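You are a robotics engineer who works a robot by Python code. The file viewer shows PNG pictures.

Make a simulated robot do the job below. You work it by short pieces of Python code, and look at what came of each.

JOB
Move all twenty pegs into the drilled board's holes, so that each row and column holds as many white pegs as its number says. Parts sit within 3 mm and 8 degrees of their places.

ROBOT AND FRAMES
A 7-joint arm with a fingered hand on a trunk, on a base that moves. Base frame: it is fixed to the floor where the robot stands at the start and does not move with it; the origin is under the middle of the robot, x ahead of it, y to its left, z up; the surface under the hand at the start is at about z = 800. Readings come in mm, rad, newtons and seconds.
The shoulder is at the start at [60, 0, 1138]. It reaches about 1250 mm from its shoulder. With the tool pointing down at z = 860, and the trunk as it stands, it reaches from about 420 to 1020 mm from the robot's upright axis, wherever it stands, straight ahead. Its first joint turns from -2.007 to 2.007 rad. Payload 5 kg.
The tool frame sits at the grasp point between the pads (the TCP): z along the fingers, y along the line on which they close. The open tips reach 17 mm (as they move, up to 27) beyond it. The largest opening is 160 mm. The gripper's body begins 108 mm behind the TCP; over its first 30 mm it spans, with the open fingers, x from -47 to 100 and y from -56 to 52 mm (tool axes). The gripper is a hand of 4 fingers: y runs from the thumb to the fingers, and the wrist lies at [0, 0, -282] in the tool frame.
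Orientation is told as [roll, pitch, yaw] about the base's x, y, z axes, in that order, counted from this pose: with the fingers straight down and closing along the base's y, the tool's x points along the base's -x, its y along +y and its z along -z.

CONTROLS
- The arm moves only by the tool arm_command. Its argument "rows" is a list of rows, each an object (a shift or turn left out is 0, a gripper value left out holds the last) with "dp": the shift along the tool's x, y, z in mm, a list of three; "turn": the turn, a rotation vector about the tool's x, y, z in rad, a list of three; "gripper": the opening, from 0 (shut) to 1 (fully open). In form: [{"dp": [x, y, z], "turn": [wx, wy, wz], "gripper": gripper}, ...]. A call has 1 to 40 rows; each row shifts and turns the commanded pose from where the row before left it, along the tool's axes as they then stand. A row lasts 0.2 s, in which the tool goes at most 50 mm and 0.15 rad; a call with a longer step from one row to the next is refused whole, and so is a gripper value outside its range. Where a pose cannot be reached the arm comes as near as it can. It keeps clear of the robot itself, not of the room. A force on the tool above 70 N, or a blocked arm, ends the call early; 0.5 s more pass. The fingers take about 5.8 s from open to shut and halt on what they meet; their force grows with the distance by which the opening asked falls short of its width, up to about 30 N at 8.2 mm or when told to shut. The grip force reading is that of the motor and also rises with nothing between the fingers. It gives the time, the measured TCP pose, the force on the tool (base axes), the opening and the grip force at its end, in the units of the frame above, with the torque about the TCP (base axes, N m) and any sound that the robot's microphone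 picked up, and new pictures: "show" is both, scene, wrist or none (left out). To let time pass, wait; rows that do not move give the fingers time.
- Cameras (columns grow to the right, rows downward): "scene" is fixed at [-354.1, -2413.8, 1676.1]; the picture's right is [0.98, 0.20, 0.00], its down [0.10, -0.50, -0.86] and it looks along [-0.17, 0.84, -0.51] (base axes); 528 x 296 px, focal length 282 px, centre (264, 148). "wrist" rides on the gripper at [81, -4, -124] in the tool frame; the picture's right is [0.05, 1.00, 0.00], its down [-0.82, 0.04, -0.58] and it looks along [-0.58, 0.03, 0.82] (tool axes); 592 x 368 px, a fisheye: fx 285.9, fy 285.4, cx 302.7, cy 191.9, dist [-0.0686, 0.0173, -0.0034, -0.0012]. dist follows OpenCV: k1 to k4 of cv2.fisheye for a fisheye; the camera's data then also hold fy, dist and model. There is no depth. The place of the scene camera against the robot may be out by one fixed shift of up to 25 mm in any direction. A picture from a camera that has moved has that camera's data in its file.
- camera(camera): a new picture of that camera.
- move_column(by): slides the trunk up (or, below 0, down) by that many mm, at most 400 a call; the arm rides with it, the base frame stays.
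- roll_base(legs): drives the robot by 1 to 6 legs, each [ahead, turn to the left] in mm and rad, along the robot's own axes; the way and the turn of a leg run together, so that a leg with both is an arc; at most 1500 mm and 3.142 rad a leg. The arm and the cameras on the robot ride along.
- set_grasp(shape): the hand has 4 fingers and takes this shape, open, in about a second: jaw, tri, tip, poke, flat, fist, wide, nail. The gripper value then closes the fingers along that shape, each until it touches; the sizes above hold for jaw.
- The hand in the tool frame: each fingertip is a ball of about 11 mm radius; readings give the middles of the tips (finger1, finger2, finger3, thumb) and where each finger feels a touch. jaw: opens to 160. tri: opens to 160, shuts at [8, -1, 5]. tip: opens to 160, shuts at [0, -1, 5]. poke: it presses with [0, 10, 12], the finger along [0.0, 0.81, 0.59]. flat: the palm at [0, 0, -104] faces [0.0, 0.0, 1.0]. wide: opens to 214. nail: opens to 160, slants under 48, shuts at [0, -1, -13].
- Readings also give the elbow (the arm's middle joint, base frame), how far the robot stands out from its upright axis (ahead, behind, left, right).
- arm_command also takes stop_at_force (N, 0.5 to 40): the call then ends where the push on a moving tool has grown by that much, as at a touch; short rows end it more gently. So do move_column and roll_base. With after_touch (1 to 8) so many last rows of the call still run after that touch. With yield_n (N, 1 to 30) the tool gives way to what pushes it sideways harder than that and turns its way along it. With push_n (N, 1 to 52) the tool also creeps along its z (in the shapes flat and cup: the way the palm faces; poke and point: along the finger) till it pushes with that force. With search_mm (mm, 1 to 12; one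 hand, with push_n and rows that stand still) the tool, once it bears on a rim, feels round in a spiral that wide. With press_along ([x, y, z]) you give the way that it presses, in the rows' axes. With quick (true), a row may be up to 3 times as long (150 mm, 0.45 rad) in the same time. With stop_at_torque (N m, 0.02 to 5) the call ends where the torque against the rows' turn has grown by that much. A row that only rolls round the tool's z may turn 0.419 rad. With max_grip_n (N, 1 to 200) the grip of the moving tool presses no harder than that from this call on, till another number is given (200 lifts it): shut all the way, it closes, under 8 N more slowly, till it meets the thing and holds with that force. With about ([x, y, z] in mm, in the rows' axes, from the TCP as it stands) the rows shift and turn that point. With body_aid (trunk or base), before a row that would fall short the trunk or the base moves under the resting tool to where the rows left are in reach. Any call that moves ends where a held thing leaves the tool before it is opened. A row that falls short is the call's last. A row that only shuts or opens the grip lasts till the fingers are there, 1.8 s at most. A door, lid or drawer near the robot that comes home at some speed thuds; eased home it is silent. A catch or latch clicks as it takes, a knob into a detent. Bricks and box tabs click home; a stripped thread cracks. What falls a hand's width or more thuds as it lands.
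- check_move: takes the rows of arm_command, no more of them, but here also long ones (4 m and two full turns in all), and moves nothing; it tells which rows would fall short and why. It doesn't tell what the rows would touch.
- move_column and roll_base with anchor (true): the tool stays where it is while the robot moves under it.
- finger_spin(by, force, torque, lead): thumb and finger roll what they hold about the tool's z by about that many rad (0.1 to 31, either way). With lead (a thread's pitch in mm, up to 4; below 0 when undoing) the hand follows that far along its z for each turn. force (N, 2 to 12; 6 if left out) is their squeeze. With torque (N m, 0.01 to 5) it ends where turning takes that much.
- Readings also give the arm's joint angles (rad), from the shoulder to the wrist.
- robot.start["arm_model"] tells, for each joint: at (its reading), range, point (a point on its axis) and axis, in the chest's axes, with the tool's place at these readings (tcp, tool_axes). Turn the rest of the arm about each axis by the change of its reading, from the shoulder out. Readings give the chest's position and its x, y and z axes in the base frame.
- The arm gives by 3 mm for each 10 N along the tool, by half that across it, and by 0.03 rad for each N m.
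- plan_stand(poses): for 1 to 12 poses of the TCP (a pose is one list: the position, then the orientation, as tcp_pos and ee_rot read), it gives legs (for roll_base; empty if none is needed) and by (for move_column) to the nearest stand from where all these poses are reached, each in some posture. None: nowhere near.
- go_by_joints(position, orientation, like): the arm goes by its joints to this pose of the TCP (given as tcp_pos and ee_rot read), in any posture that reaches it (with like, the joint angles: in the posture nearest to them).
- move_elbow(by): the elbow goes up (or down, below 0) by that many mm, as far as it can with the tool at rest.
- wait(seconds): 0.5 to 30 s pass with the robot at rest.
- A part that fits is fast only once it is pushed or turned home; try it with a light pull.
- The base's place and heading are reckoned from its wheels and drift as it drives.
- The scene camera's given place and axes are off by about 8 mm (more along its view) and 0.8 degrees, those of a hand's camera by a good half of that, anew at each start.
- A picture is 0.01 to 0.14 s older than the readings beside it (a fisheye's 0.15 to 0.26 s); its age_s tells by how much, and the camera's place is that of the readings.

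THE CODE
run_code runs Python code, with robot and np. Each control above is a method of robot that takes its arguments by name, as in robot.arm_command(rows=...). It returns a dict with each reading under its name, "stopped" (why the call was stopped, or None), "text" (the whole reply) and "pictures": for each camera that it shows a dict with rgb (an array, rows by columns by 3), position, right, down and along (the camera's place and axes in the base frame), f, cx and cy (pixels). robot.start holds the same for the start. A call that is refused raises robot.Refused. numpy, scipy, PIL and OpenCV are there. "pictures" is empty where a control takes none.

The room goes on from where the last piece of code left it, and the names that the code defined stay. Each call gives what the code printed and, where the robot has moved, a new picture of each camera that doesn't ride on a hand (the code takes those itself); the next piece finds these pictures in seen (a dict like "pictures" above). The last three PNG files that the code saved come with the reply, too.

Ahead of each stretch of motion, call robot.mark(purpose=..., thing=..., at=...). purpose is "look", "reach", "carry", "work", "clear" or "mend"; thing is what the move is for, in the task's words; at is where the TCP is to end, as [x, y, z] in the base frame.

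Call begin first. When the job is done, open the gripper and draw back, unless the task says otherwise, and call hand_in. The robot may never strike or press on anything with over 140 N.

Request:
begin()

```text
The code runs in /workdir/runs/start0.
clock: 0.0
tcp_pos: [470.6, 432.3, 1042.8]
ee_rot: [0.001, 0.001, 0.002]
ft_force: [0.4, 0.1, 0.1]
moment: [-0.06, 0.01, -0.02]
opening: 160.0
finger_force: 0.1
shape: jaw
fingertips: [[29.4, 89.9, 6.8], [-0.9, 89.8, 6.5], [-29.5, 89.9, 6.5], [-0.4, -92.4, 3.8]]
joint angles: [-0.48, 0.386, 0.405, 1.915, -0.194, 0.88, -0.588]
elbow: [249.5, 118.8, 1583.1]
trunk travel left (down, up): [-493.0, 497.0]
robot x, y, heading: [1.7, -0.5, 0.001]
stands out: [535.0, 310.0, 535.0, 350.0]
chest position: [1.0, -0.9, 1137.6]
chest axes: [[1.0, 0.0, -0.0001], [0.0, 1.0, -0.0002], [0.0001, 0.0002, 1.0]]
at 0 s; pictures: scene
```

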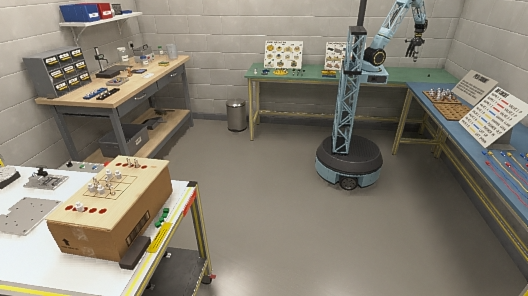

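```python
from PIL import Image
import cv2
print(robot.start.keys())
print(robot.start['arm_model'])
s=robot.camera(camera='scene'); w=robot.camera(camera='wrist')
print(s['text']); print(w['text'])
S=s['pictures']['scene']; W=w['pictures']['wrist']
print({k:v for k,v in S.items() if k!='rgb'})
print({k:v for k,v in W.items() if k!='rgb'})
Image.fromarray(S['rgb']).crop((380,40,528,200)).resize((1184,1280),Image.BICUBIC).save('s.png')
Image.fromarray(W['rgb']).resize((1480,920),Image.BICUBIC).save('w.png')
```

```text
dict_keys(['stopped', 'text', 'clock', 'tcp_pos', 'ee_rot', 'ft_force', 'moment', 'opening', 'finger_force', 'shape', 'fingertips', 'joint angles', 'elbow', 'trunk travel left (down, up)', 'robot x, y, heading', 'stands out', 'chest position', 'chest axes', 'pictures', 'arm_model'])
{'at': [-0.48031, 0.38572, 0.40544, 1.9141, -0.19373, 0.87947, -0.58748], 'range': [[-1.95477, 1.95477], [-0.31416, 2.70526], [-2.56563, 2.56563], [0.03491, 2.56563], [-2.86234, 2.86234], [-2.00713, 2.00713], [-3.00197, 3.00197]], 'point': [[59.9, -0.2, -99.9], [59.9, -0.2, 0.1], [109.9, 25.8, 138.8], [251.2, 118.5, 447.7], [336.1, 231.0, 386.4], [469.9, 432.0, 186.7], [469.9, 432.0, 116.7]], 'axis': [[0.0001, 0.0002, -1.0], [-0.4621, 0.8868, 0.0002], [0.3336, 0.1736, 0.9266], [-0.7487, 0.646, 0.1485], [0.4271, 0.6414, -0.6373], [-0.8323, 0.5543, 0.0001], [0.0001, 0.0002, -1.0]], 'slides': [False, False, False, False, False, False, False], 'tcp': [469.9, 432.1, -95.0], 'tool_axes': [[-1.0, 0.0, -0.0001], [0.0, 1.0, 0.0002], [0.0001, 0.0002, -1.0]]}
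taken
taken
{'position': array([ -354.1, -2413.8,  1676.1]), 'right': array([0.9801, 0.1984, 0.    ]), 'down': array([ 0.1018, -0.5027, -0.8585]), 'along': array([-0.1703,  0.8414, -0.5129]), 'f': 282.5, 'cx': 264.0, 'cy': 148.0, 'age_s': 0.045}
{'position': array([ 389.1,  427.7, 1166.6]), 'right': array([-5.170e-02,  9.987e-01, -7.000e-04]), 'down': array([0.8155, 0.0426, 0.5772]), 'along': array([ 0.5765,  0.0293, -0.8166]), 'f': 285.9, 'cx': 302.7, 'cy': 191.9, 'fy': 285.4, 'dist': array([-0.0686,  0.0173, -0.0034, -0.0012]), 'model': 'fisheye', 'age_s': 0.25}
at 0 s; pictures: s.png, w.png
```

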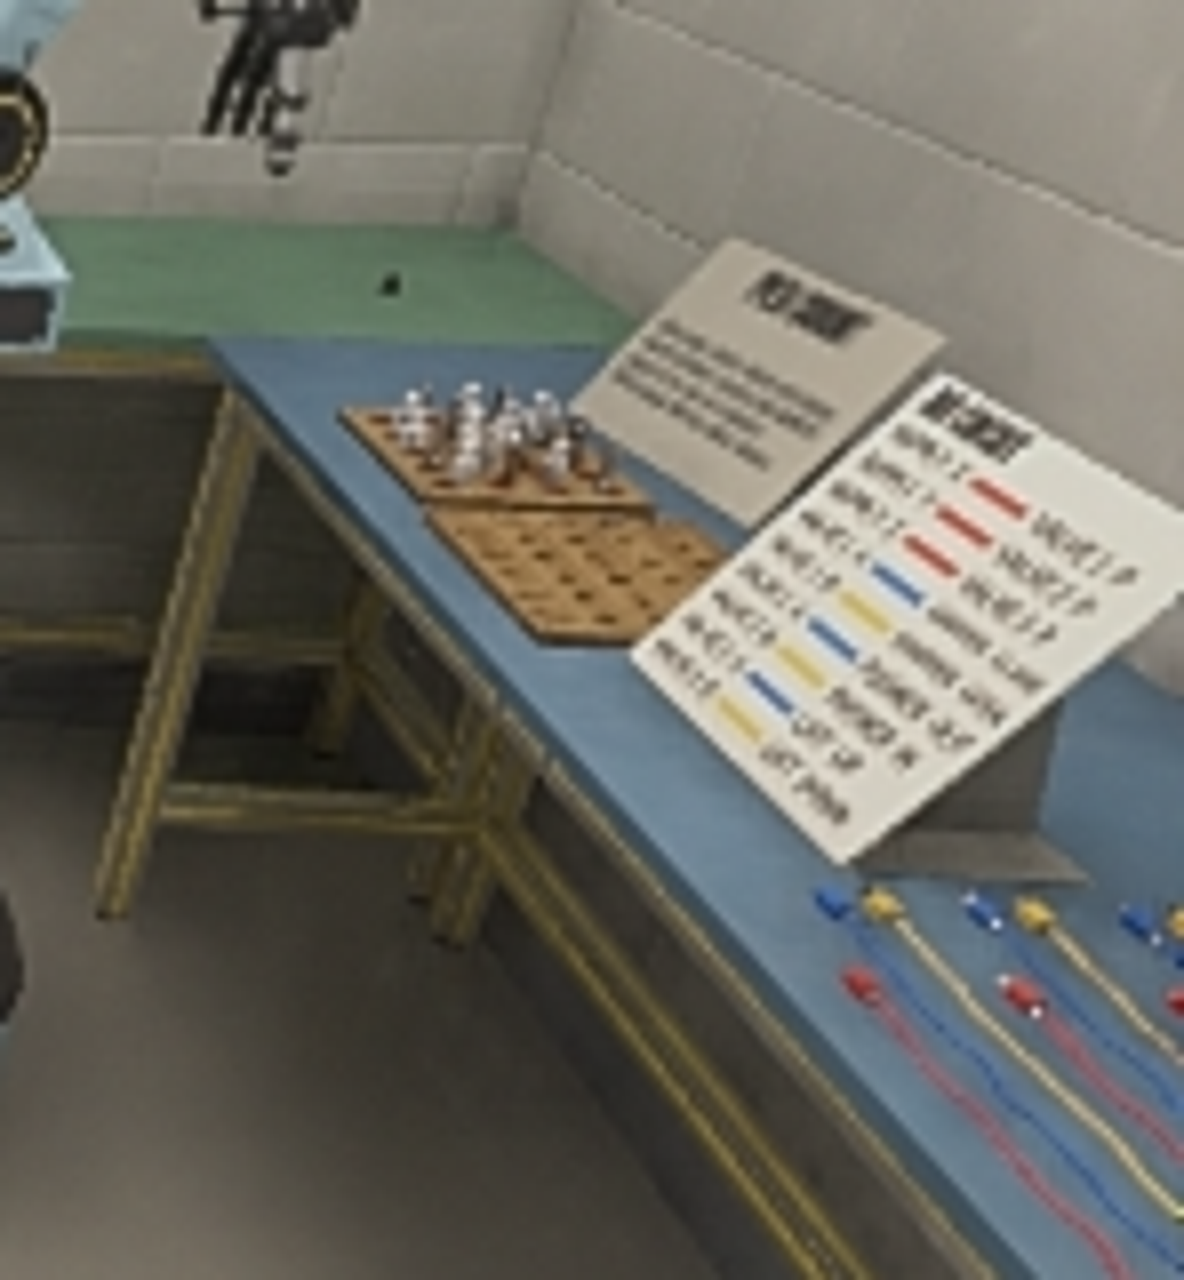

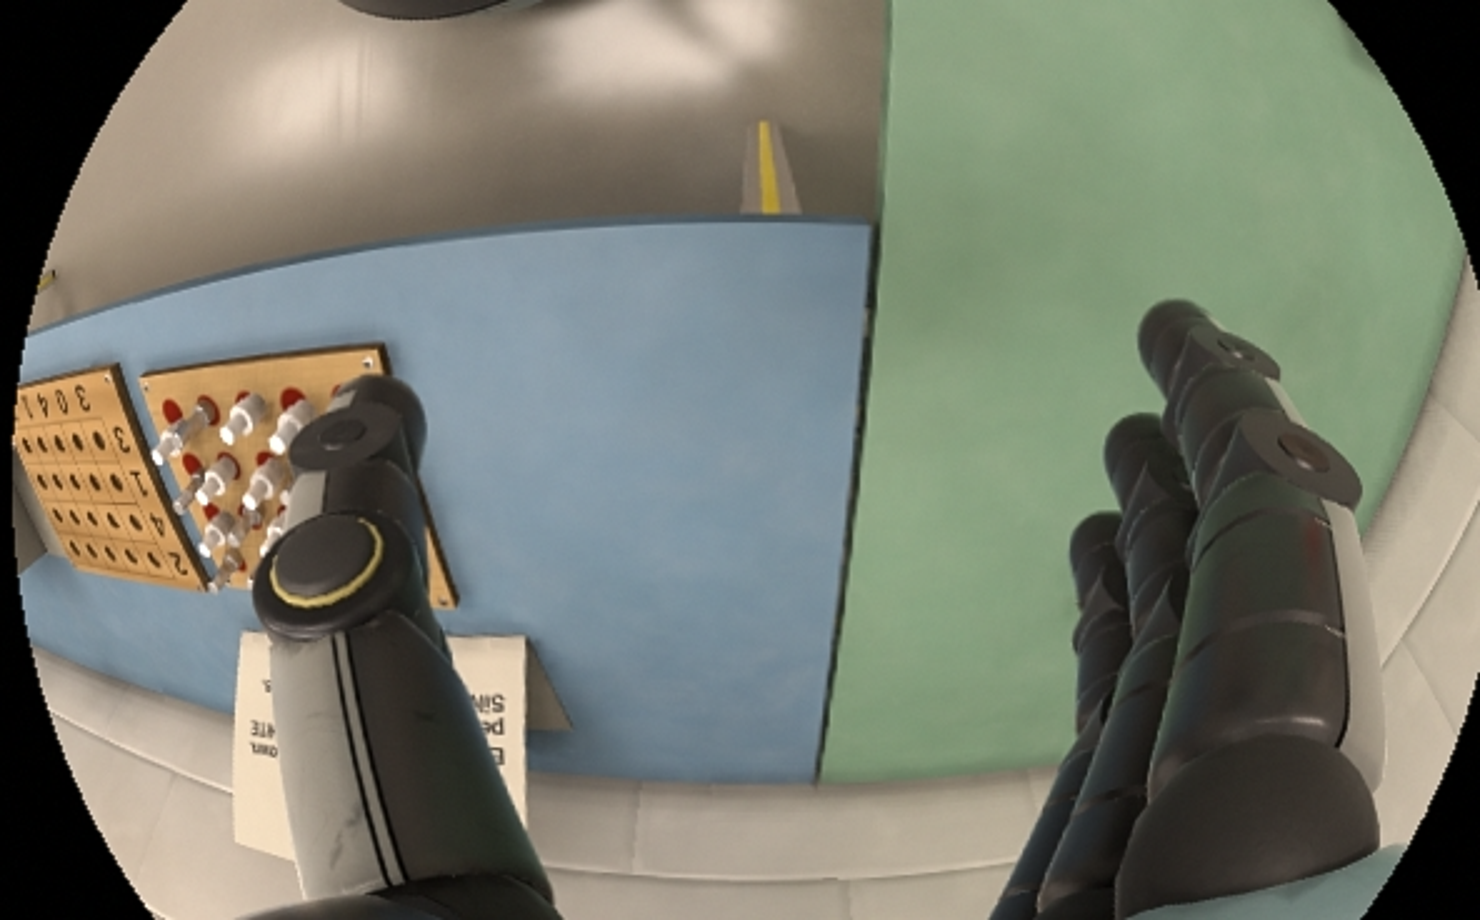

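```python
from scipy.spatial.transform import Rotation as Rot
def proj(C,P):
    P=np.asarray(P,float); d=P-C['position']
    x=d@C['right'];y=d@C['down'];z=d@C['along']
    if C.get('model')=='fisheye':
        r=np.hypot(x,y); th=np.arctan2(r,z); k=C['dist']
        td=th*(1+k[0]*th**2+k[1]*th**4+k[2]*th**6+k[3]*th**8)
        s=td/np.maximum(r,1e-9)
        u=C['cx']+C['f']*x*s; v=C['cy']+C['fy']*y*s
        u=np.where(th>1.4,-1000,u)
        return np.stack([u,v],-1)
    return np.stack([C['cx']+C['f']*x/z,C['cy']+C['f']*y/z],-1)
def ray(C,uv):
    uv=np.asarray(uv,float)
    if C.get('model')=='fisheye':
        a=(uv[...,0]-C['cx'])/C['f'];b=(uv[...,1]-C['cy'])/C['fy']
        td=np.hypot(a,b); th=td.copy(); k=C['dist']
        for i in range(20):
            th=td/(1+k[0]*th**2+k[1]*th**4+k[2]*th**6+k[3]*th**8)
        s=np.sin(th)/np.maximum(td,1e-9)
        x,y,z=a*s,b*s,np.cos(th)
    else:
        x=(uv[...,0]-C['cx'])/C['f'];y=(uv[...,1]-C['cy'])/C['f'];z=np.ones_like(x)
    d=x[...,None]*C['right']+y[...,None]*C['down']+z[...,None]*C['along']
    return d/np.linalg.norm(d,axis=-1,keepdims=True)
def hit(C,uv,z):
    d=ray(C,uv); t=(z-C['position'][2])/d[...,2]
    return C['position']+d*t[...,None]
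def ortho(C,x0,x1,y0,y1,z,sc=2,grid=50):
    # up = +x, right = -y
    xs=x1-np.arange(int((x1-x0)*sc))/sc; ys=y1-np.arange(int((y1-y0)*sc))/sc
    X,Y=np.meshgrid(xs,ys,indexing='ij')
    uv=proj(C,np.stack([X,Y,np.full_like(X,z)],-1)).astype(np.float32)
    im=cv2.remap(C['rgb'],uv[...,0],uv[...,1],cv2.INTER_CUBIC)
    if grid:
        for x in range(int(np.ceil(x0/grid))*grid,int(x1),grid):
            r=int((x1-x)*sc); cv2.line(im,(0,r),(12,r),(255,255,0),1); cv2.putText(im,str(x),(14,r+4),0,0.4,(255,255,0),1)
        for y in range(int(np.ceil(y0/grid))*grid,int(y1),grid):
            c=int((y1-y)*sc); cv2.line(im,(c,0),(c,12),(255,255,0),1); cv2.putText(im,str(y),(c-12,24),0,0.4,(255,255,0),1)
    return im
def save(im,n,sc=1):
    I=Image.fromarray(im)
    if sc!=1: I=I.resize((int(I.width*sc),int(I.height*sc)),Image.BICUBIC)
    I.save(n)
save(ortho(W,350,1000,-400,400,810,1.6),'o.png')
save(ortho(S,350,1000,-800,400,810,1),'o2.png')
```

```text
at 0 s; pictures: o.png, o2.png
```

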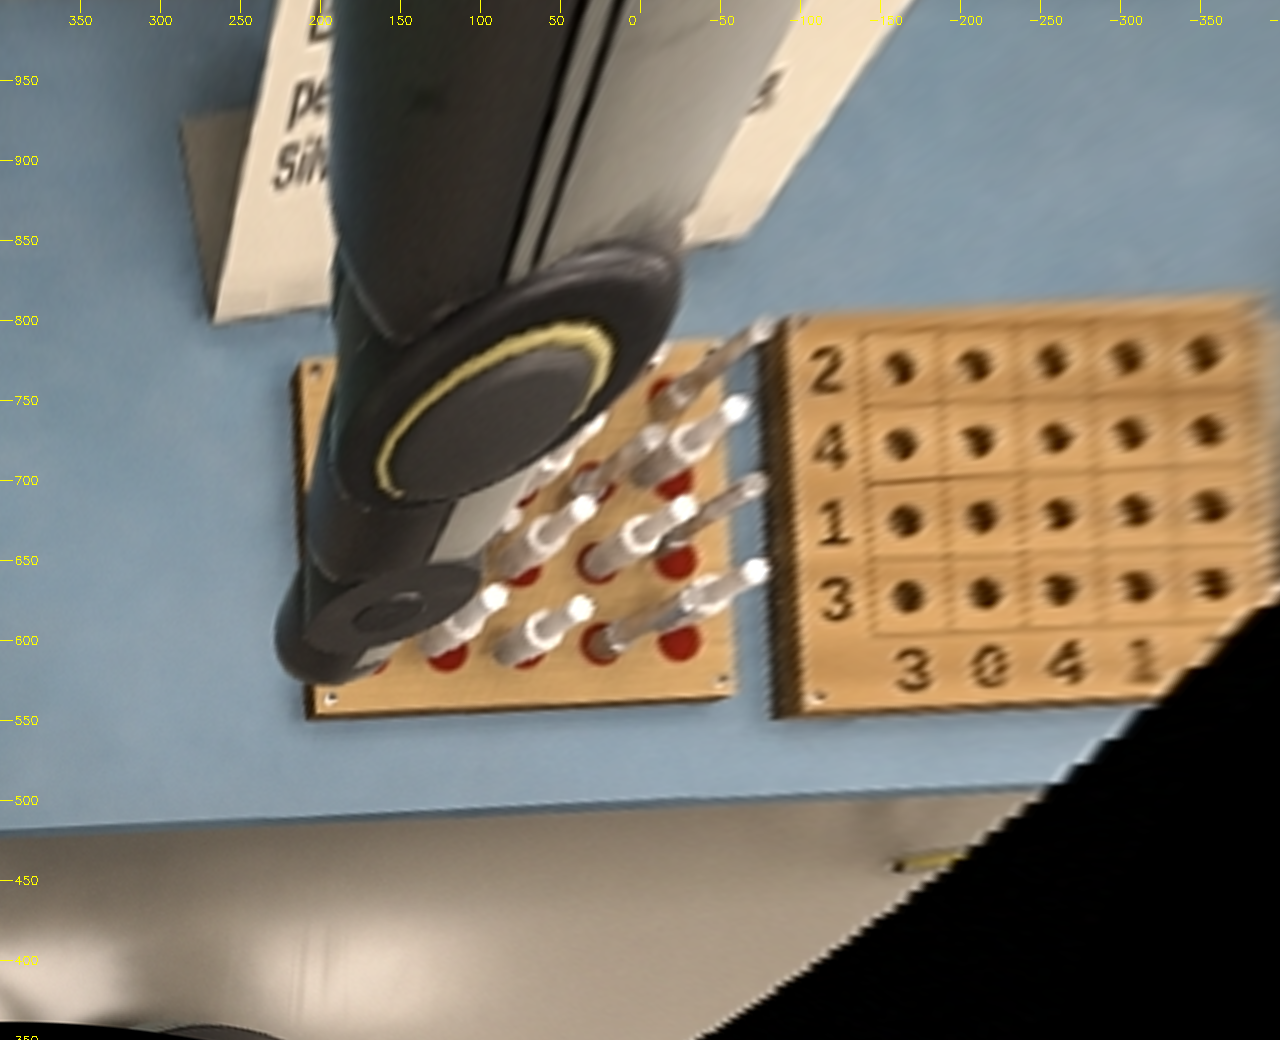

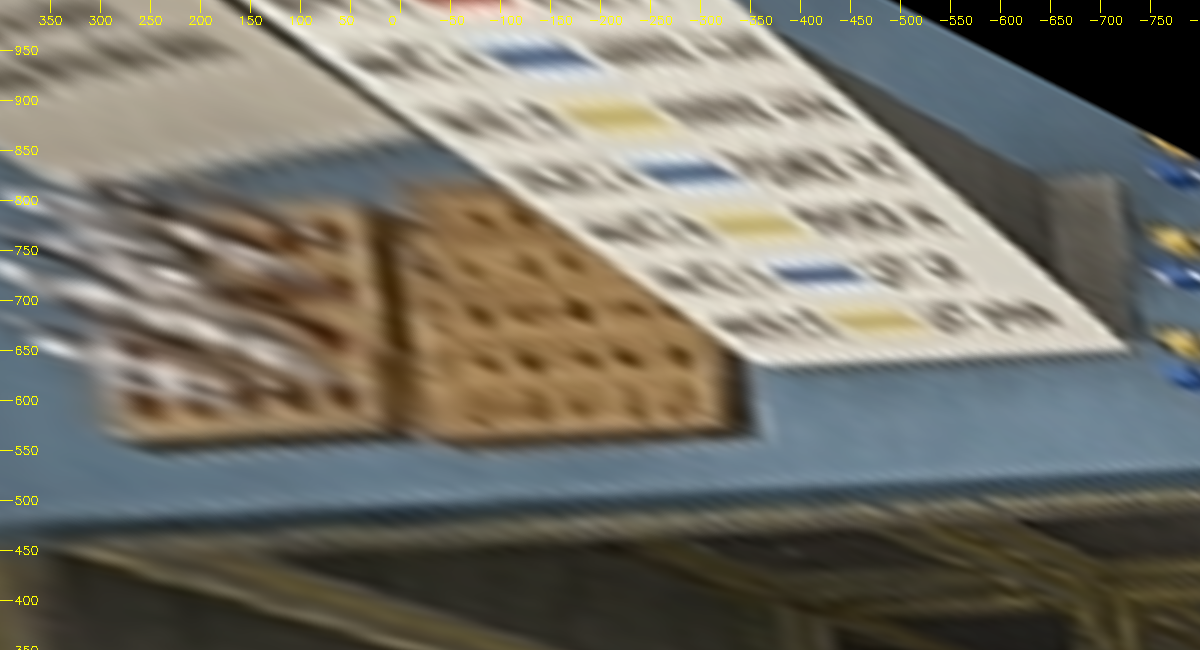

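```python
R0=np.diag([-1.,1,-1])
def Rof(e): return Rot.from_euler('xyz',e).as_matrix()@R0
def eof(R): return Rot.from_matrix(R@R0.T).as_euler('xyz')
st={'p':np.array(robot.start['tcp_pos'],float),'R':Rof(robot.start['ee_rot']),'last':robot.start}
def mkrows(poses,p=None,R=None):
    p=st['p'].copy() if p is None else p; R=st['R'].copy() if R is None else R
    rows=[]
    for q in poses:
        P,Q=np.asarray(q[0],float),q[1]
        r={'dp':[float(v) for v in R.T@(P-p)],'turn':[float(v) for v in Rot.from_matrix(R.T@Q).as_rotvec()]}
        if len(q)>2 and q[2] is not None: r['gripper']=float(q[2])
        rows.append(r); p,R=P,Q
    return rows,p,R
def line(p0,Ra,p1,Rb,step=40,astep=0.12,g=None):
    p0=np.asarray(p0,float);p1=np.asarray(p1,float)
    rv=Rot.from_matrix(Ra.T@Rb).as_rotvec()
    n=max(1,int(np.ceil(np.linalg.norm(p1-p0)/step)),int(np.ceil(np.linalg.norm(rv)/astep)))
    return [(p0+(p1-p0)*i/n,Ra@Rot.from_rotvec(rv*i/n).as_matrix(),g) for i in range(1,n+1)]
def brief(r):
    print('t',r['clock'],'tcp',r['tcp_pos'],'rot',r['ee_rot'],'F',r['ft_force'],'open',r['opening'],'ff',r['finger_force'],'stop',r['stopped'])
def run(poses,**kw):
    rows,p,R=mkrows(poses)
    r=robot.arm_command(rows=rows,**kw)
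    st['p'],st['R'],st['last']=p,R,r
    brief(r); return r
pics=[]
def snap():
    C=robot.camera(camera='wrist')['pictures']['wrist']; C['tcp']=np.array(st['last']['tcp_pos']); C['rot']=np.array(st['last']['ee_rot']); C['tips']=np.array(st['last']['fingertips']); pics.append(C); return C
W['tcp']=st['p'].copy();W['rot']=np.array(robot.start['ee_rot']);pics.append(W)
robot.mark(purpose='reach',thing='pegs on the tray',at=[570,70,1020])
r=run(line(st['p'],st['R'],[570,70,1020],R0))
print(r['text'])
import time; time.sleep(0.3)
C=snap(); save(C['rgb'][::-1,::-1].copy(),'w.png',2.5)
```

```text
t 2.5 tcp [570.0, 68.9, 1019.0] rot [0.005, 0.001, -0.001] F [-0.1, 0.4, -0.2] open 160.0 ff 0.1 stop None
clock: 2.5
tcp_pos: [570.0, 68.9, 1019.0]
ee_rot: [0.005, 0.001, -0.001]
ft_force: [-0.1, 0.4, -0.2]
moment: [-0.02, -0.02, -0.01]
opening: 160.0
finger_force: 0.1
shape: jaw
fingertips: [[30.1, 89.5, 6.0], [0.2, 89.7, 6.4], [-29.5, 89.7, 4.9], [-0.4, -92.4, 3.8]]
joint angles: [0.106, 0.269, 0.272, 2.135, -0.099, 0.75, -1.344]
elbow: [232.6, -10.0, 1609.3]
joints allow a turn about the tool's z of: [5.411, -2.618]
trunk travel left (down, up): [-493.0, 497.0]
robot x, y, heading: [1.7, -0.5, 0.001]
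stands out: [633.0, 310.0, 350.0, 350.0]
chest position: [1.0, -0.8, 1137.6]
chest axes: [[1.0, 0.0001, -0.0001], [-0.0001, 1.0, -0.0003], [0.0001, 0.0003, 1.0]]
at 2 s; pictures: scene, w.png
```

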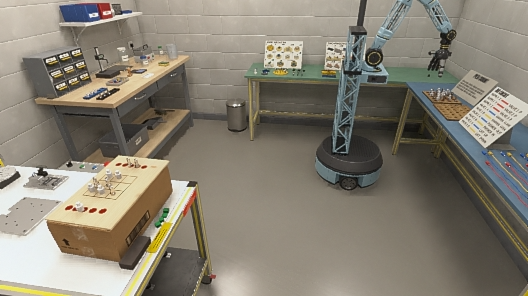

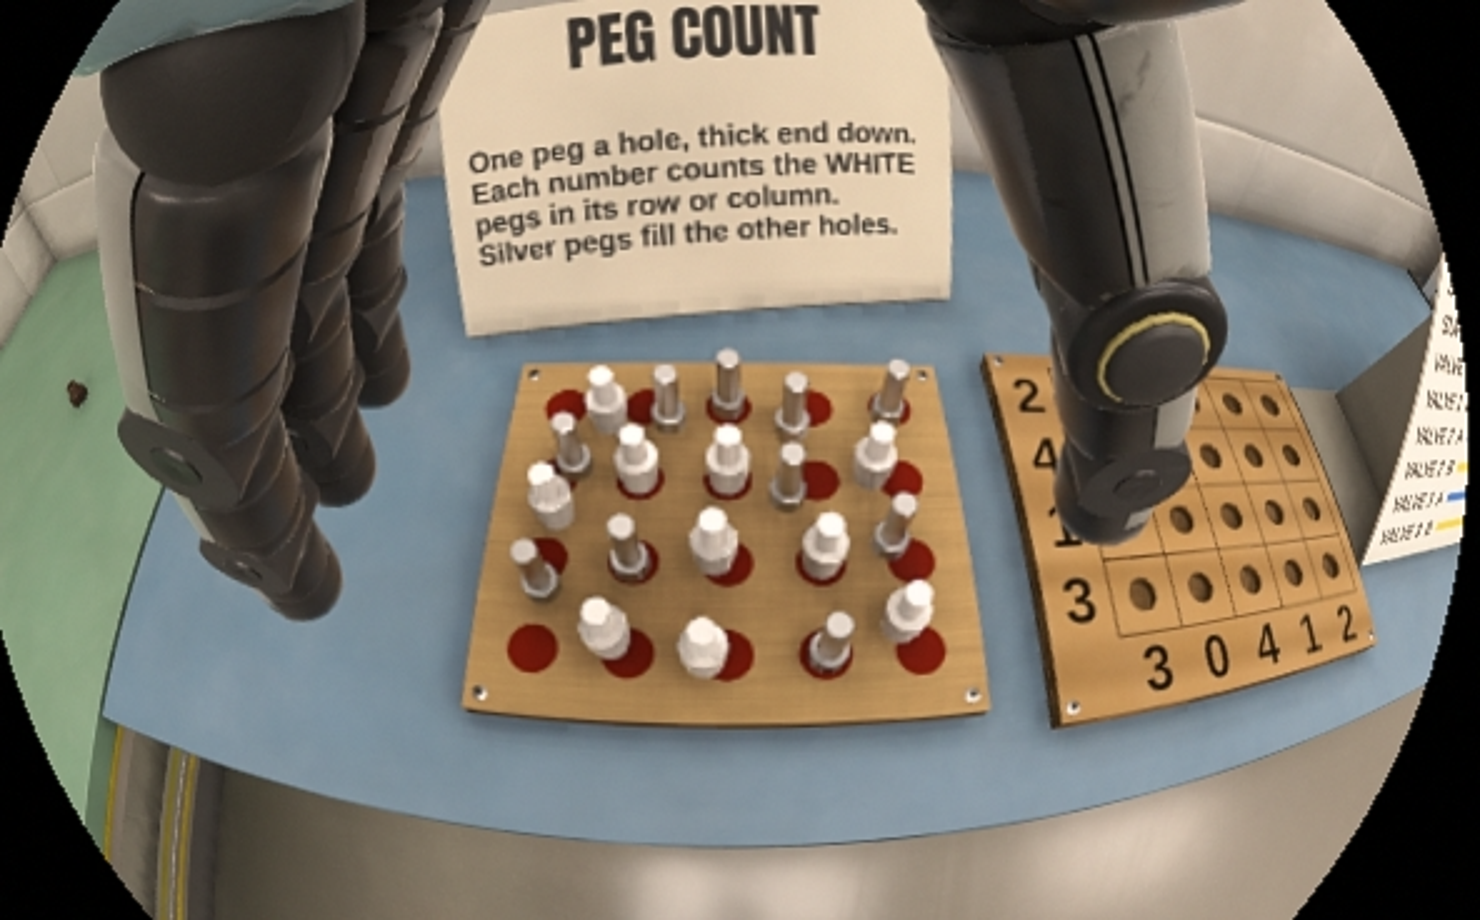

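```python
def snapn(n=6):
    Cs=[robot.camera(camera='wrist')['pictures']['wrist'] for i in range(n)]
    C=Cs[-1]; C['rgb']=np.mean([c['rgb'].astype(float) for c in Cs],0).round().astype(np.uint8)
    C['tcp']=np.array(st['last']['tcp_pos']); C['rot']=np.array(st['last']['ee_rot']); C['tips']=np.array(st['last']['fingertips']); pics.append(C); return C
C1=snapn(6)
print({k:v for k,v in C1.items() if k!='rgb'})
def crop(C,u0,u1,v0,v1,sc,n,flip=True,tick=10):
    im=cv2.resize(C['rgb'][v0:v1,u0:u1],None,fx=sc,fy=sc,interpolation=cv2.INTER_CUBIC)
    if flip: im=im[::-1,::-1].copy()
    H,Wd=im.shape[:2]
    for u in range(-(-u0//tick)*tick,u1,tick):
        c=int((u-u0+0.5)*sc); c=Wd-1-c if flip else c
        cv2.line(im,(c,0),(c,8),(255,255,0),1); cv2.putText(im,str(u),(c-12,20),0,0.4,(255,255,0),1)
    for v in range(-(-v0//tick)*tick,v1,tick):
        c=int((v-v0+0.5)*sc); c=H-1-c if flip else c
        cv2.line(im,(0,c),(8,c),(255,255,0),1); cv2.putText(im,str(v),(10,c+4),0,0.4,(255,255,0),1)
    if n: save(im,n)
    return im
crop(C1,190,410,70,235,7,'a.png')
crop(W,0,190,125,250,8,'b.png');
```

```text
{'position': array([ 489.6,   64. , 1144. ]), 'right': array([-0.0515,  0.9986,  0.0043]), 'down': array([0.8163, 0.0396, 0.5762]), 'along': array([ 0.5753,  0.0331, -0.8173]), 'f': 285.9, 'cx': 302.7, 'cy': 191.9, 'fy': 285.4, 'dist': array([-0.0686,  0.0173, -0.0034, -0.0012]), 'model': 'fisheye', 'age_s': 0.254, 'tcp': array([ 570. ,   68.9, 1019. ]), 'rot': array([ 0.005,  0.001, -0.001]), 'tips': array([[ 30.1,  89.5,   6. ],
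       [  0.2,  89.7,   6.4],
       [-29.5,  89.7,   4.9],
       [ -0.4, -92.4,   3.8]])}
at 2 s; pictures: a.png, b.png
```

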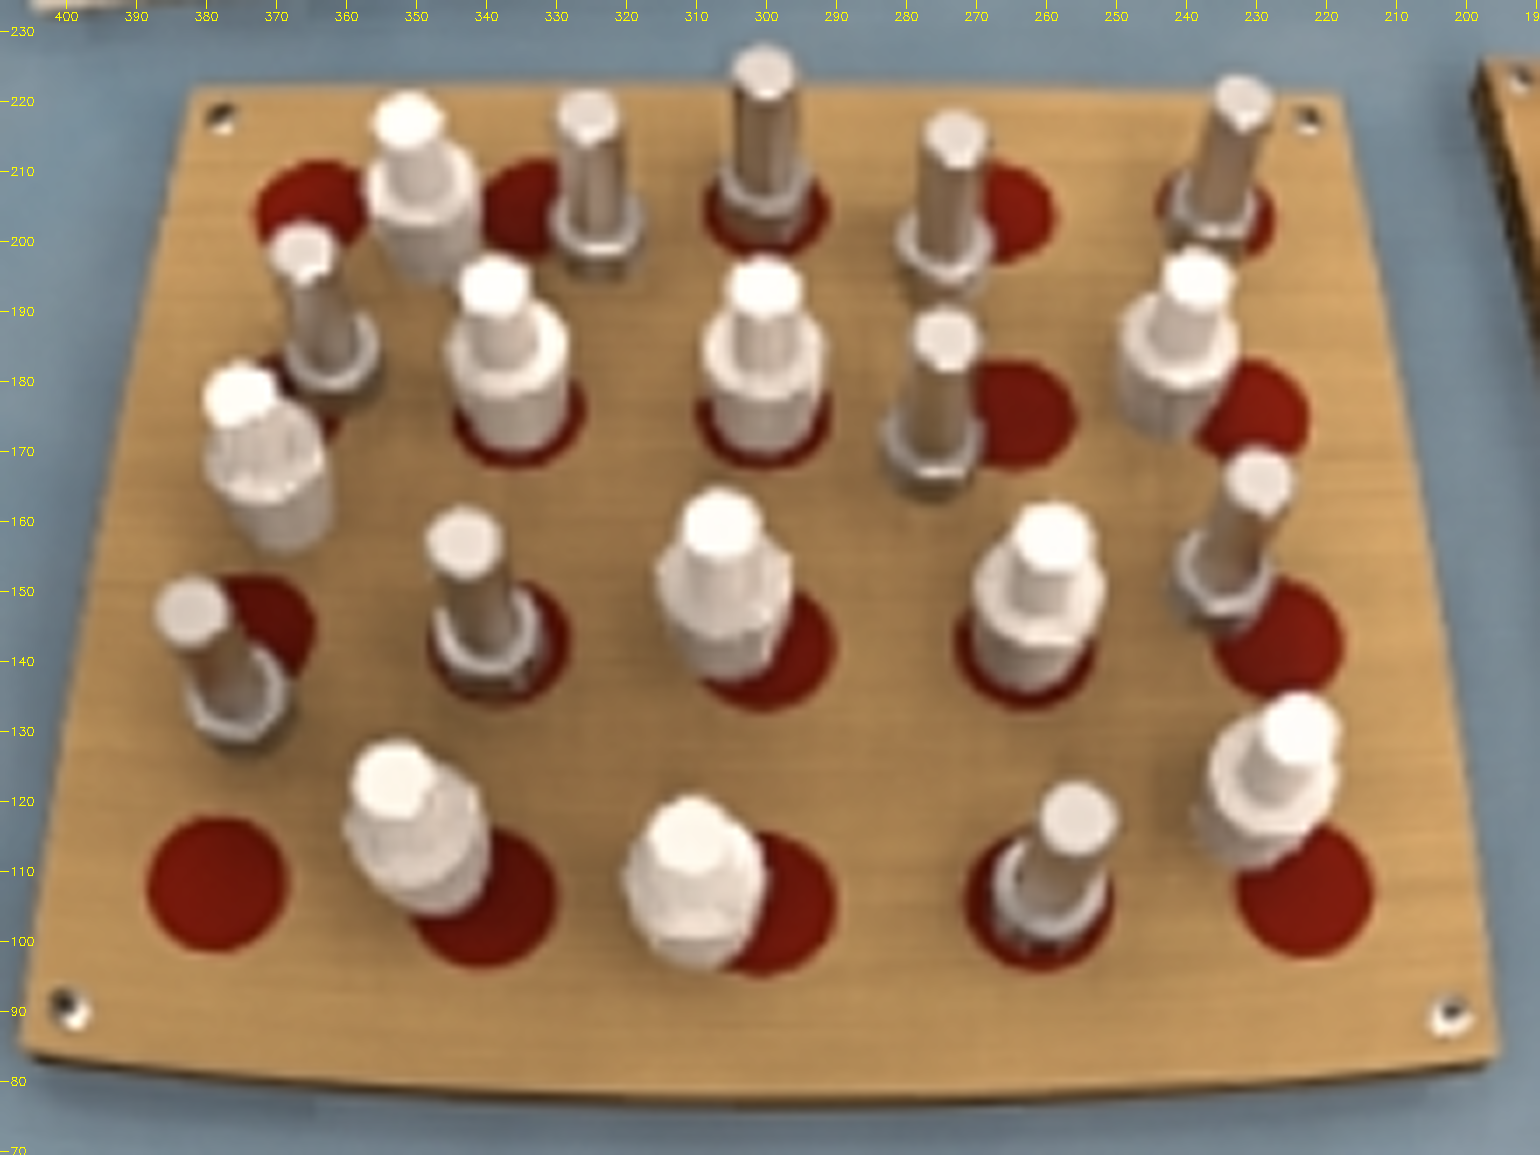

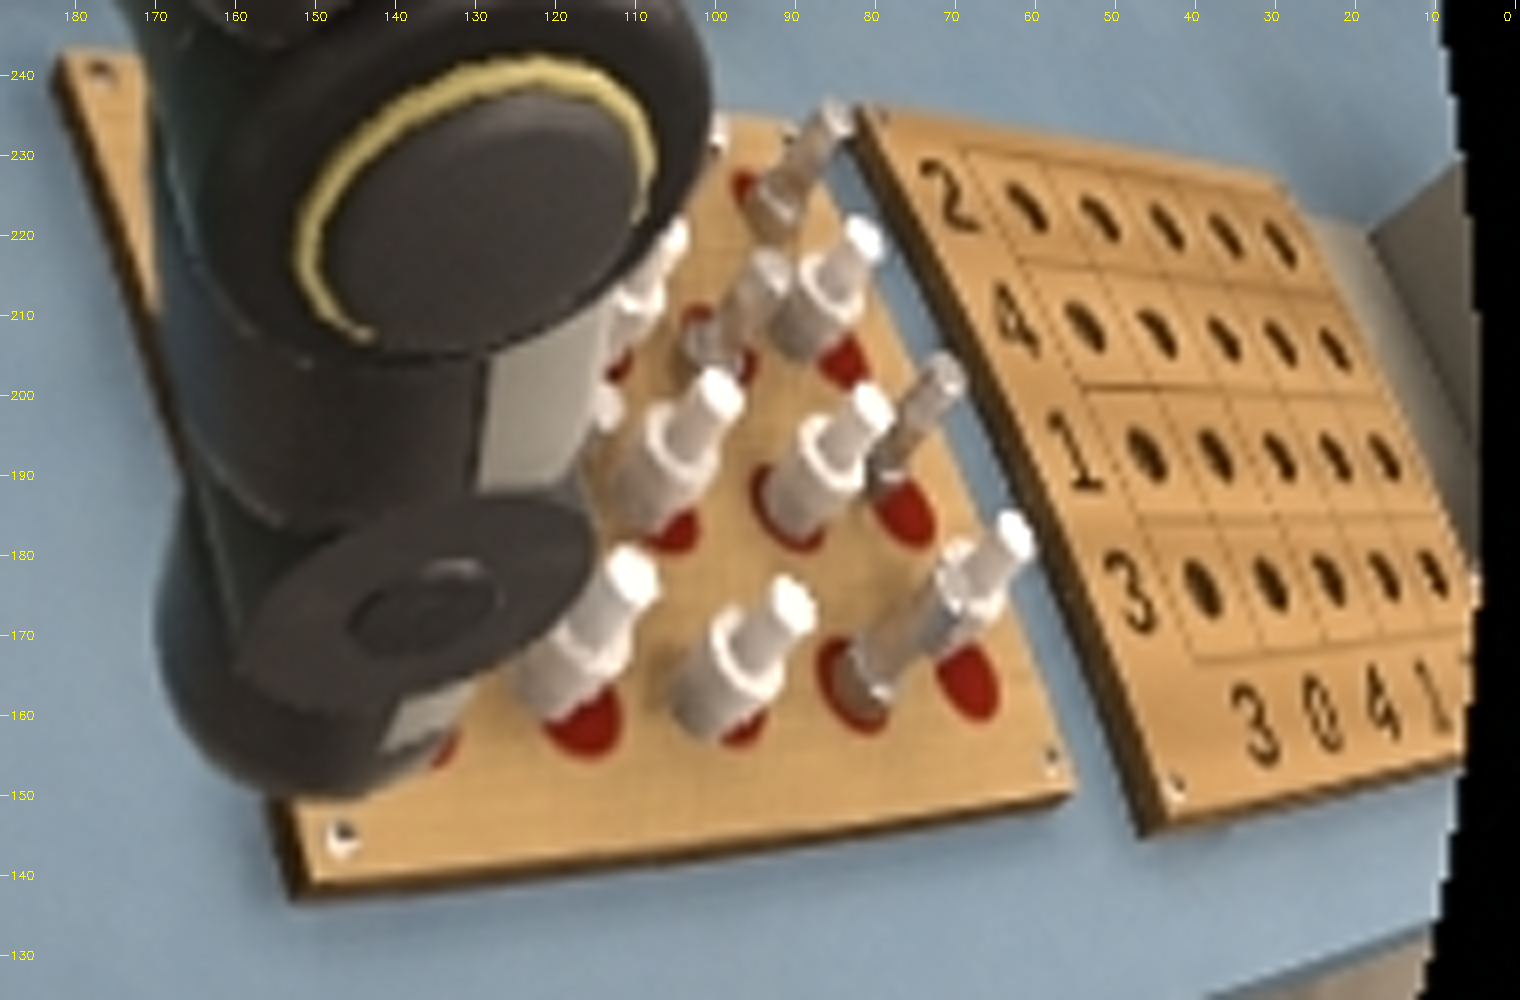

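```python
def uncrop(xy,u0,u1,v0,v1,sc):
    xy=np.asarray(xy,float)
    return np.stack([u1-0.5-(xy[...,0]+.5)/sc, v1-0.5-(xy[...,1]+.5)/sc],-1)
def tri(obs):
    A=np.zeros((3,3));b=np.zeros(3)
    for C,uv in obs:
        d=ray(C,uv);M=np.eye(3)-np.outer(d,d);A+=M;b+=M@C['position']
    P=np.linalg.solve(A,b)
    return P,[np.round(proj(C,P)-uv,2) for C,uv in obs]
tops1={1:(408,118),2:(588,114),3:(764,70),4:(955,137),5:(1242,99),6:(302,250),7:(495,284),8:(765,284),9:(946,336),10:(1197,276),11:(240,393),12:(191,609),13:(464,541),14:(721,520),15:(1053,535),16:(1260,479),17:(393,777),18:(692,833),19:(1078,817),20:(1300,726)}
white={1,7,8,10,11,14,15,17,18,20}
tops0={5:(838,121),10:(863,238),9:(768,270),16:(946,374),15:(870,405),14:(720,392),20:(1014,535),18:(792,602),17:(632,574)}
A_=(190,410,70,235,7);B_=(0,190,125,250,8)
for k in tops0:
    P,e=tri([(C1,uncrop(tops1[k],*A_)),(W,uncrop(tops0[k],*B_))]);print(k,P.round(1),e)
for a,b in [((68,1007),(342,838)),((1450,1015),(1052,760)),((221,119),(101,72)),((1305,890),(968,682)),((1279,640),(903,512))]:
    P,e=tri([(C1,uncrop(a,*A_)),(W,uncrop(b,*B_))]);print(P.round(1),e)
crop(C1,20,210,65,235,7,'a.png');
save(ortho(C1,500,850,-450,250,815,2.2),'o.png')
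```

```text
5 [749.2 -20.2 849.5] [array([-0.08, -0.55]), array([0.04, 0.37])]
10 [707.6  -7.5 847.2] [array([-0.01, -0.  ]), array([-0.  ,  0.01])]
9 [691.6  39.9 847.5] [array([-0.03, -0.05]), array([0.  , 0.04])]
16 [663.2 -15.3 848.8] [array([0.01, 0.1 ]), array([-0.02, -0.05])]
15 [652.   21.7 847.4] [array([0.03, 0.24]), array([-0.03, -0.13])]
14 [651.6  78.  848.3] [array([-0.04, -0.1 ]), array([0.01, 0.08])]
20 [616.9 -19.4 846.8] [array([-0.  ,  0.04]), array([-0.01, -0.01])]
18 [595.5  79.4 848.3] [array([0.03, 0.31]), array([-0.05, -0.18])]
17 [601.5 127.6 848.6] [array([0. , 0.2]), array([-0.03, -0.12])]
[565.2 191.3 806.7] [array([-0.05, -0.08]), array([0.01, 0.08])]
[576.3 -56.2 806.4] [array([0.08, 0.31]), array([-0.07, -0.16])]
[772.2 200.5 806.2] [array([0.01, 0.31]), array([-0.03, -0.25])]
[601.2 -30.1 805.3] [array([-0.07, -0.26]), array([0.04, 0.19])]
[652.7 -28.2 805. ] [array([-0.04, -0.13]), array([0.02, 0.1 ])]
at 2 s; pictures: a.png, o.png
```

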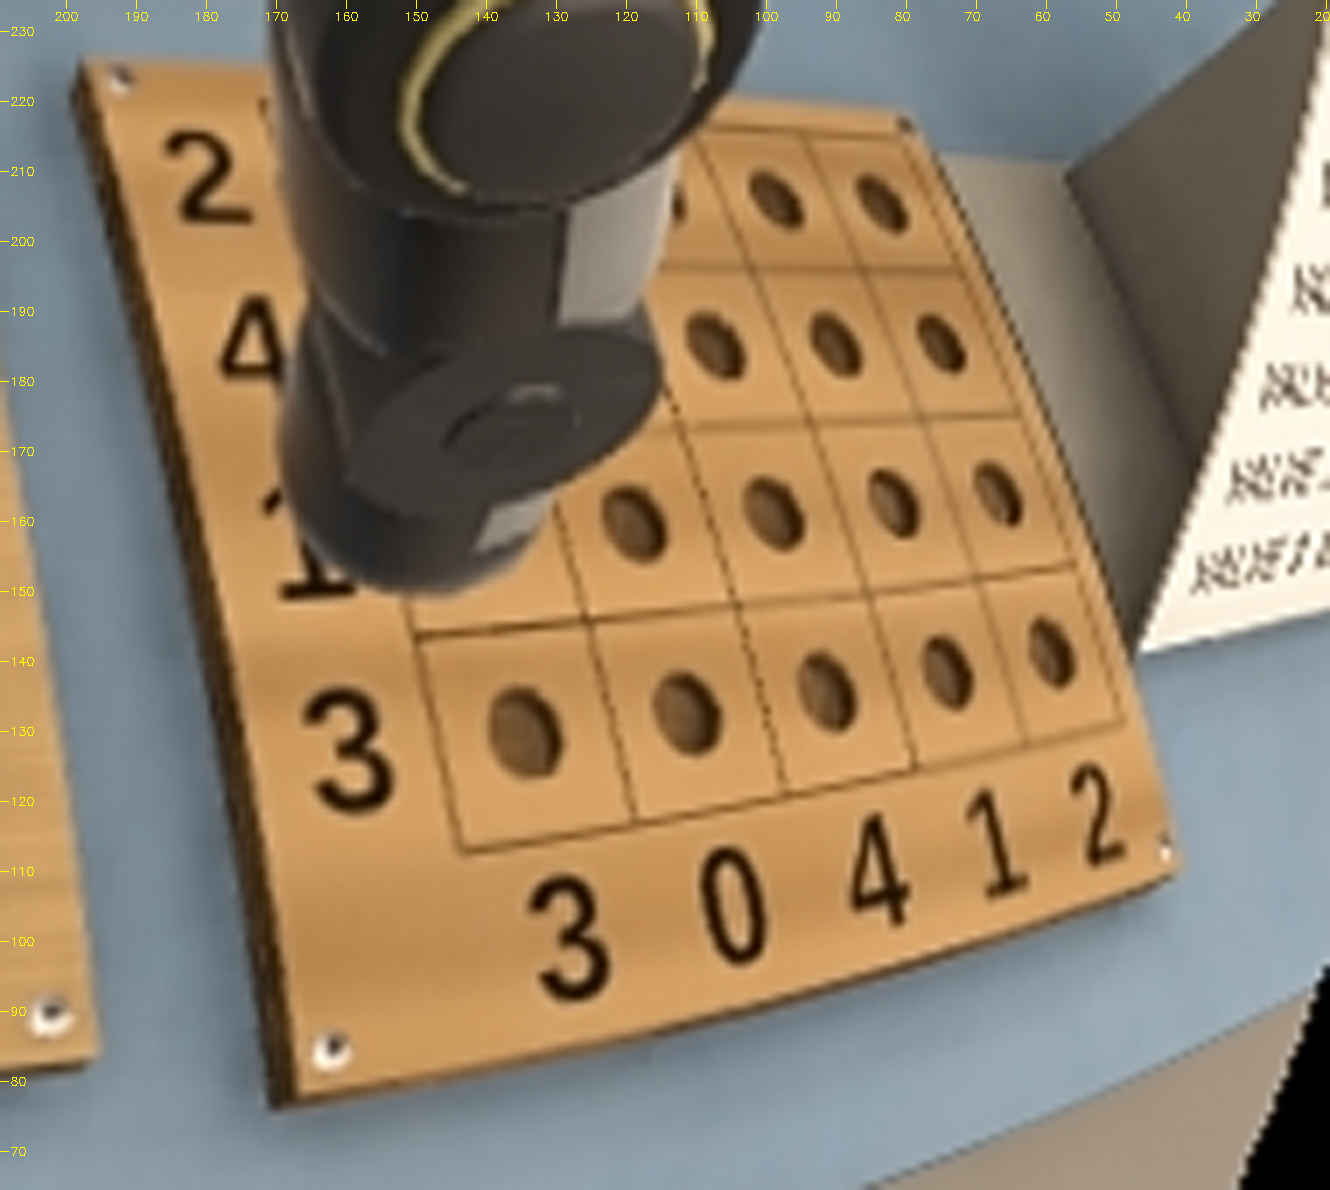

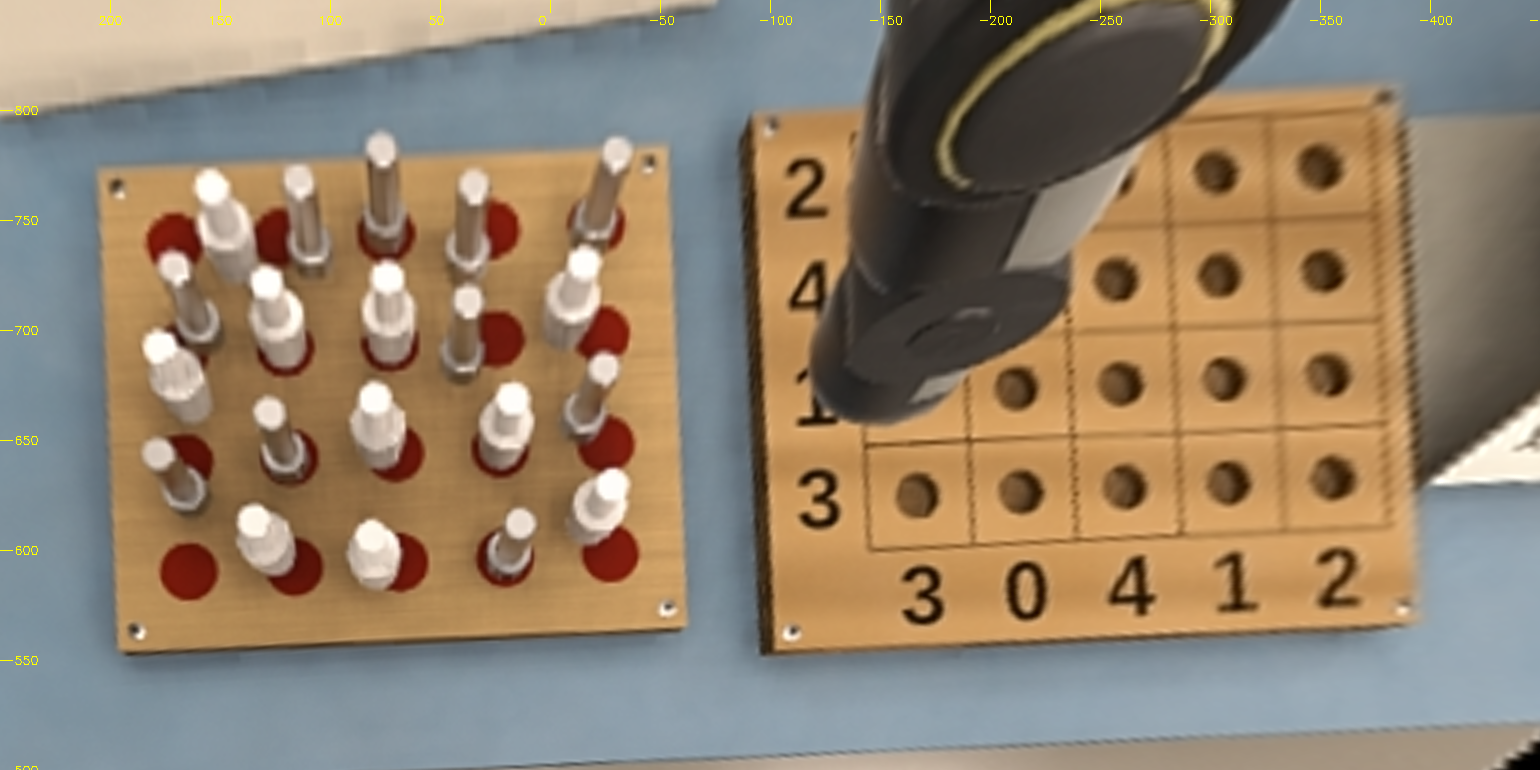

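```python
D_=(20,210,65,235,7)
h1={(3,0):(525,732),(3,1):(686,713),(3,2):(826,692),(3,3):(947,672),(3,4):(1051,652),(2,1):(634,523),(2,2):(774,513),(2,3):(893,503),(2,4):(997,493),(1,2):(715,346),(1,3):(835,345),(1,4):(940,344),(0,3):(776,200),(0,4):(881,204)}
h0={(3,0):(1203,587),(3,1):(1271,584),(3,2):(1329,580),(3,3):(1384,577),(3,4):(1434,573),(2,0):(1146,455),(2,1):(1215,456),(2,2):(1279,458),(2,3):(1335,458),(2,4):(1384,458),(1,0):(1086,326),(1,1):(1158,333),(1,2):(1224,339),(1,3):(1281,344),(1,4):(1334,349),(0,0):(1026,207),(0,1):(1100,218),(0,2):(1167,227),(0,3):(1226,236),(0,4):(1281,245)}
for k in h1:
    P,e=tri([(C1,uncrop(h1[k],*D_)),(W,uncrop(h0[k],*B_))]);print(k,P.round(1),e)
P,e=tri([(C1,uncrop((332,1052),*D_)),(W,uncrop((1175,787),*B_))]);print(P.round(1),e)
pegs={k:hit(C1,uncrop(v,*A_),848) for k,v in tops1.items()}
for k,p in pegs.items():
    d=sorted([(round(float(np.linalg.norm(p-q)),1),j) for j,q in pegs.items() if j!=k])[:3]
    print(k,'W' if k in white else 'S',p.round(1),d)
print('card corner',hit(C1,uncrop((1140,654),*D_),800),hit(C1,uncrop((1140,654),*D_),810))
# card edge
for uv in [(1140,654),(1230,400),(1320,40)]:
    d=ray(C1,uncrop(uv,*D_))
    for y in (-405,-420): print(uv,(C1['position']+d*(y-C1['position'][1])/d[1]).round())
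def s2(xy): return np.array([380-0.5+(xy[0]+.5)/8,40-0.5+(xy[1]+.5)/8])
print(hit(S,s2((630,655)),800),hit(S,s2((843,865)),800),hit(S,s2((540,635)),818),hit(S,s2((425,512)),818))
for xy in [(630,655),(940,372)]:
    d=ray(S,s2(xy))
    for y in (-330,-370,-420): print(xy,(S['position']+d*(y-S['position'][1])/d[1]).round())
crop(C1,0,130,100,300,6,'a.png');
```

```text
(3, 0) [ 628.6 -171.7  807.8] [array([0.13, 0.43]), array([-0.09, -0.24])]
(3, 1) [ 630.2 -219.3  807.9] [array([0.13, 0.38]), array([-0.09, -0.21])]
(3, 2) [ 633.5 -269.7  805.7] [array([0.17, 0.47]), array([-0.11, -0.28])]
(3, 3) [ 635.4 -318.4  805.8] [array([0.15, 0.36]), array([-0.09, -0.21])]
(3, 4) [ 637.  -365.8  806.9] [array([0.11, 0.25]), array([-0.07, -0.14])]
(2, 1) [ 679.2 -219.2  806.1] [array([0.08, 0.28]), array([-0.05, -0.16])]
(2, 2) [ 681.  -267.7  806.4] [array([0.07, 0.2 ]), array([-0.04, -0.11])]
(2, 3) [ 682.8 -314.8  807. ] [array([0.09, 0.26]), array([-0.06, -0.15])]
(2, 4) [ 686.  -364.4  805.9] [array([0.13, 0.36]), array([-0.08, -0.22])]
(1, 2) [ 728.9 -264.7  807.1] [array([0.06, 0.19]), array([-0.03, -0.11])]
(1, 3) [ 731.9 -314.   806. ] [array([0.09, 0.31]), array([-0.05, -0.19])]
(1, 4) [ 733.6 -361.5  806.6] [array([0.11, 0.34]), array([-0.06, -0.21])]
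(0, 3) [ 781.  -313.5  805.2] [array([0.09, 0.38]), array([-0.05, -0.24])]
(0, 4) [ 782.8 -361.1  805.7] [array([0.08, 0.28]), array([-0.04, -0.18])]
[ 564.5 -113.3  808.1] [array([0.16, 0.52]), array([-0.13, -0.29])]
1 W [738.  144.8 848. ] [(35.6, 2), (36.5, 6), (45.2, 7)]
2 S [740.3 109.2 848. ] [(35.6, 1), (36.1, 3), (43.5, 7)]
3 S [753.3  75.5 848. ] [(36.1, 2), (40.7, 4), (52.2, 8)]
4 S [737.9  37.8 848. ] [(40.7, 3), (46.7, 9), (50.8, 8)]
5 S [751.5 -20.6 848. ] [(46.5, 10), (60.0, 4), (85.4, 9)]
6 S [704.9 160.2 848. ] [(32.9, 11), (36.5, 1), (38.4, 7)]
7 W [698.8 122.3 848. ] [(38.4, 6), (43.5, 2), (45.2, 1)]
8 W [701.2  72.9 848. ] [(34.4, 9), (49.4, 7), (49.6, 14)]
9 S [691.3  40.  848. ] [(34.4, 8), (43.9, 15), (46.7, 4)]
10 W [707.   -7.3 848. ] [(44.2, 16), (46.5, 5), (49.8, 9)]
11 W [672.5 166.1 848. ] [(32.9, 6), (43.8, 12), (51.1, 7)]
12 S [628.8 166.8 848. ] [(43.8, 11), (47.8, 17), (48.6, 13)]
13 S [645.3 121.2 848. ] [(43.6, 14), (44.4, 17), (48.6, 12)]
14 W [651.9  78.  848. ] [(43.6, 13), (49.6, 8), (54.8, 9)]
15 W [651.3  21.8 848. ] [(39.2, 16), (43.9, 9), (51.3, 19)]
16 S [663.5 -15.5 848. ] [(39.2, 15), (44.2, 10), (47.3, 20)]
17 W [601.4 127.7 848. ] [(44.4, 13), (47.8, 12), (48.8, 18)]
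18 W [595.3  79.3 848. ] [(48.8, 17), (56.6, 14), (60.9, 19)]
19 S [600.1  18.6 848. ] [(41.0, 20), (51.3, 15), (60.9, 18)]
20 W [616.3 -19.1 848. ] [(41.0, 19), (47.3, 16), (53.8, 15)]
card corner [ 635.67946222 -420.8409891   800.        ] [ 631.43296622 -406.7467743   810.        ]
(1140, 654) [ 631. -405.  811.]
(1140, 654) [ 635. -420.  801.]
(1230, 400) [ 671. -405.  874.]
(1230, 400) [ 677. -420.  865.]
(1320, 40) [ 722. -405.  956.]
(1320, 40) [ 730. -420.  950.]
[ 647.8750658  -335.67807456  800.        ] [ 666.01147499 -707.4285446   800.        ] [ 564.14614967 -348.93003245  818.        ] [551.85081499 -54.39457172 818.        ]
(630, 655) [ 651. -330.  798.]
(630, 655) [ 631. -370.  814.]
(630, 655) [ 607. -420.  836.]
(940, 372) [ 797. -330. 1069.]
(940, 372) [ 775. -370. 1081.]
(940, 372) [ 747. -420. 1096.]
at 2 s; pictures: a.png
```

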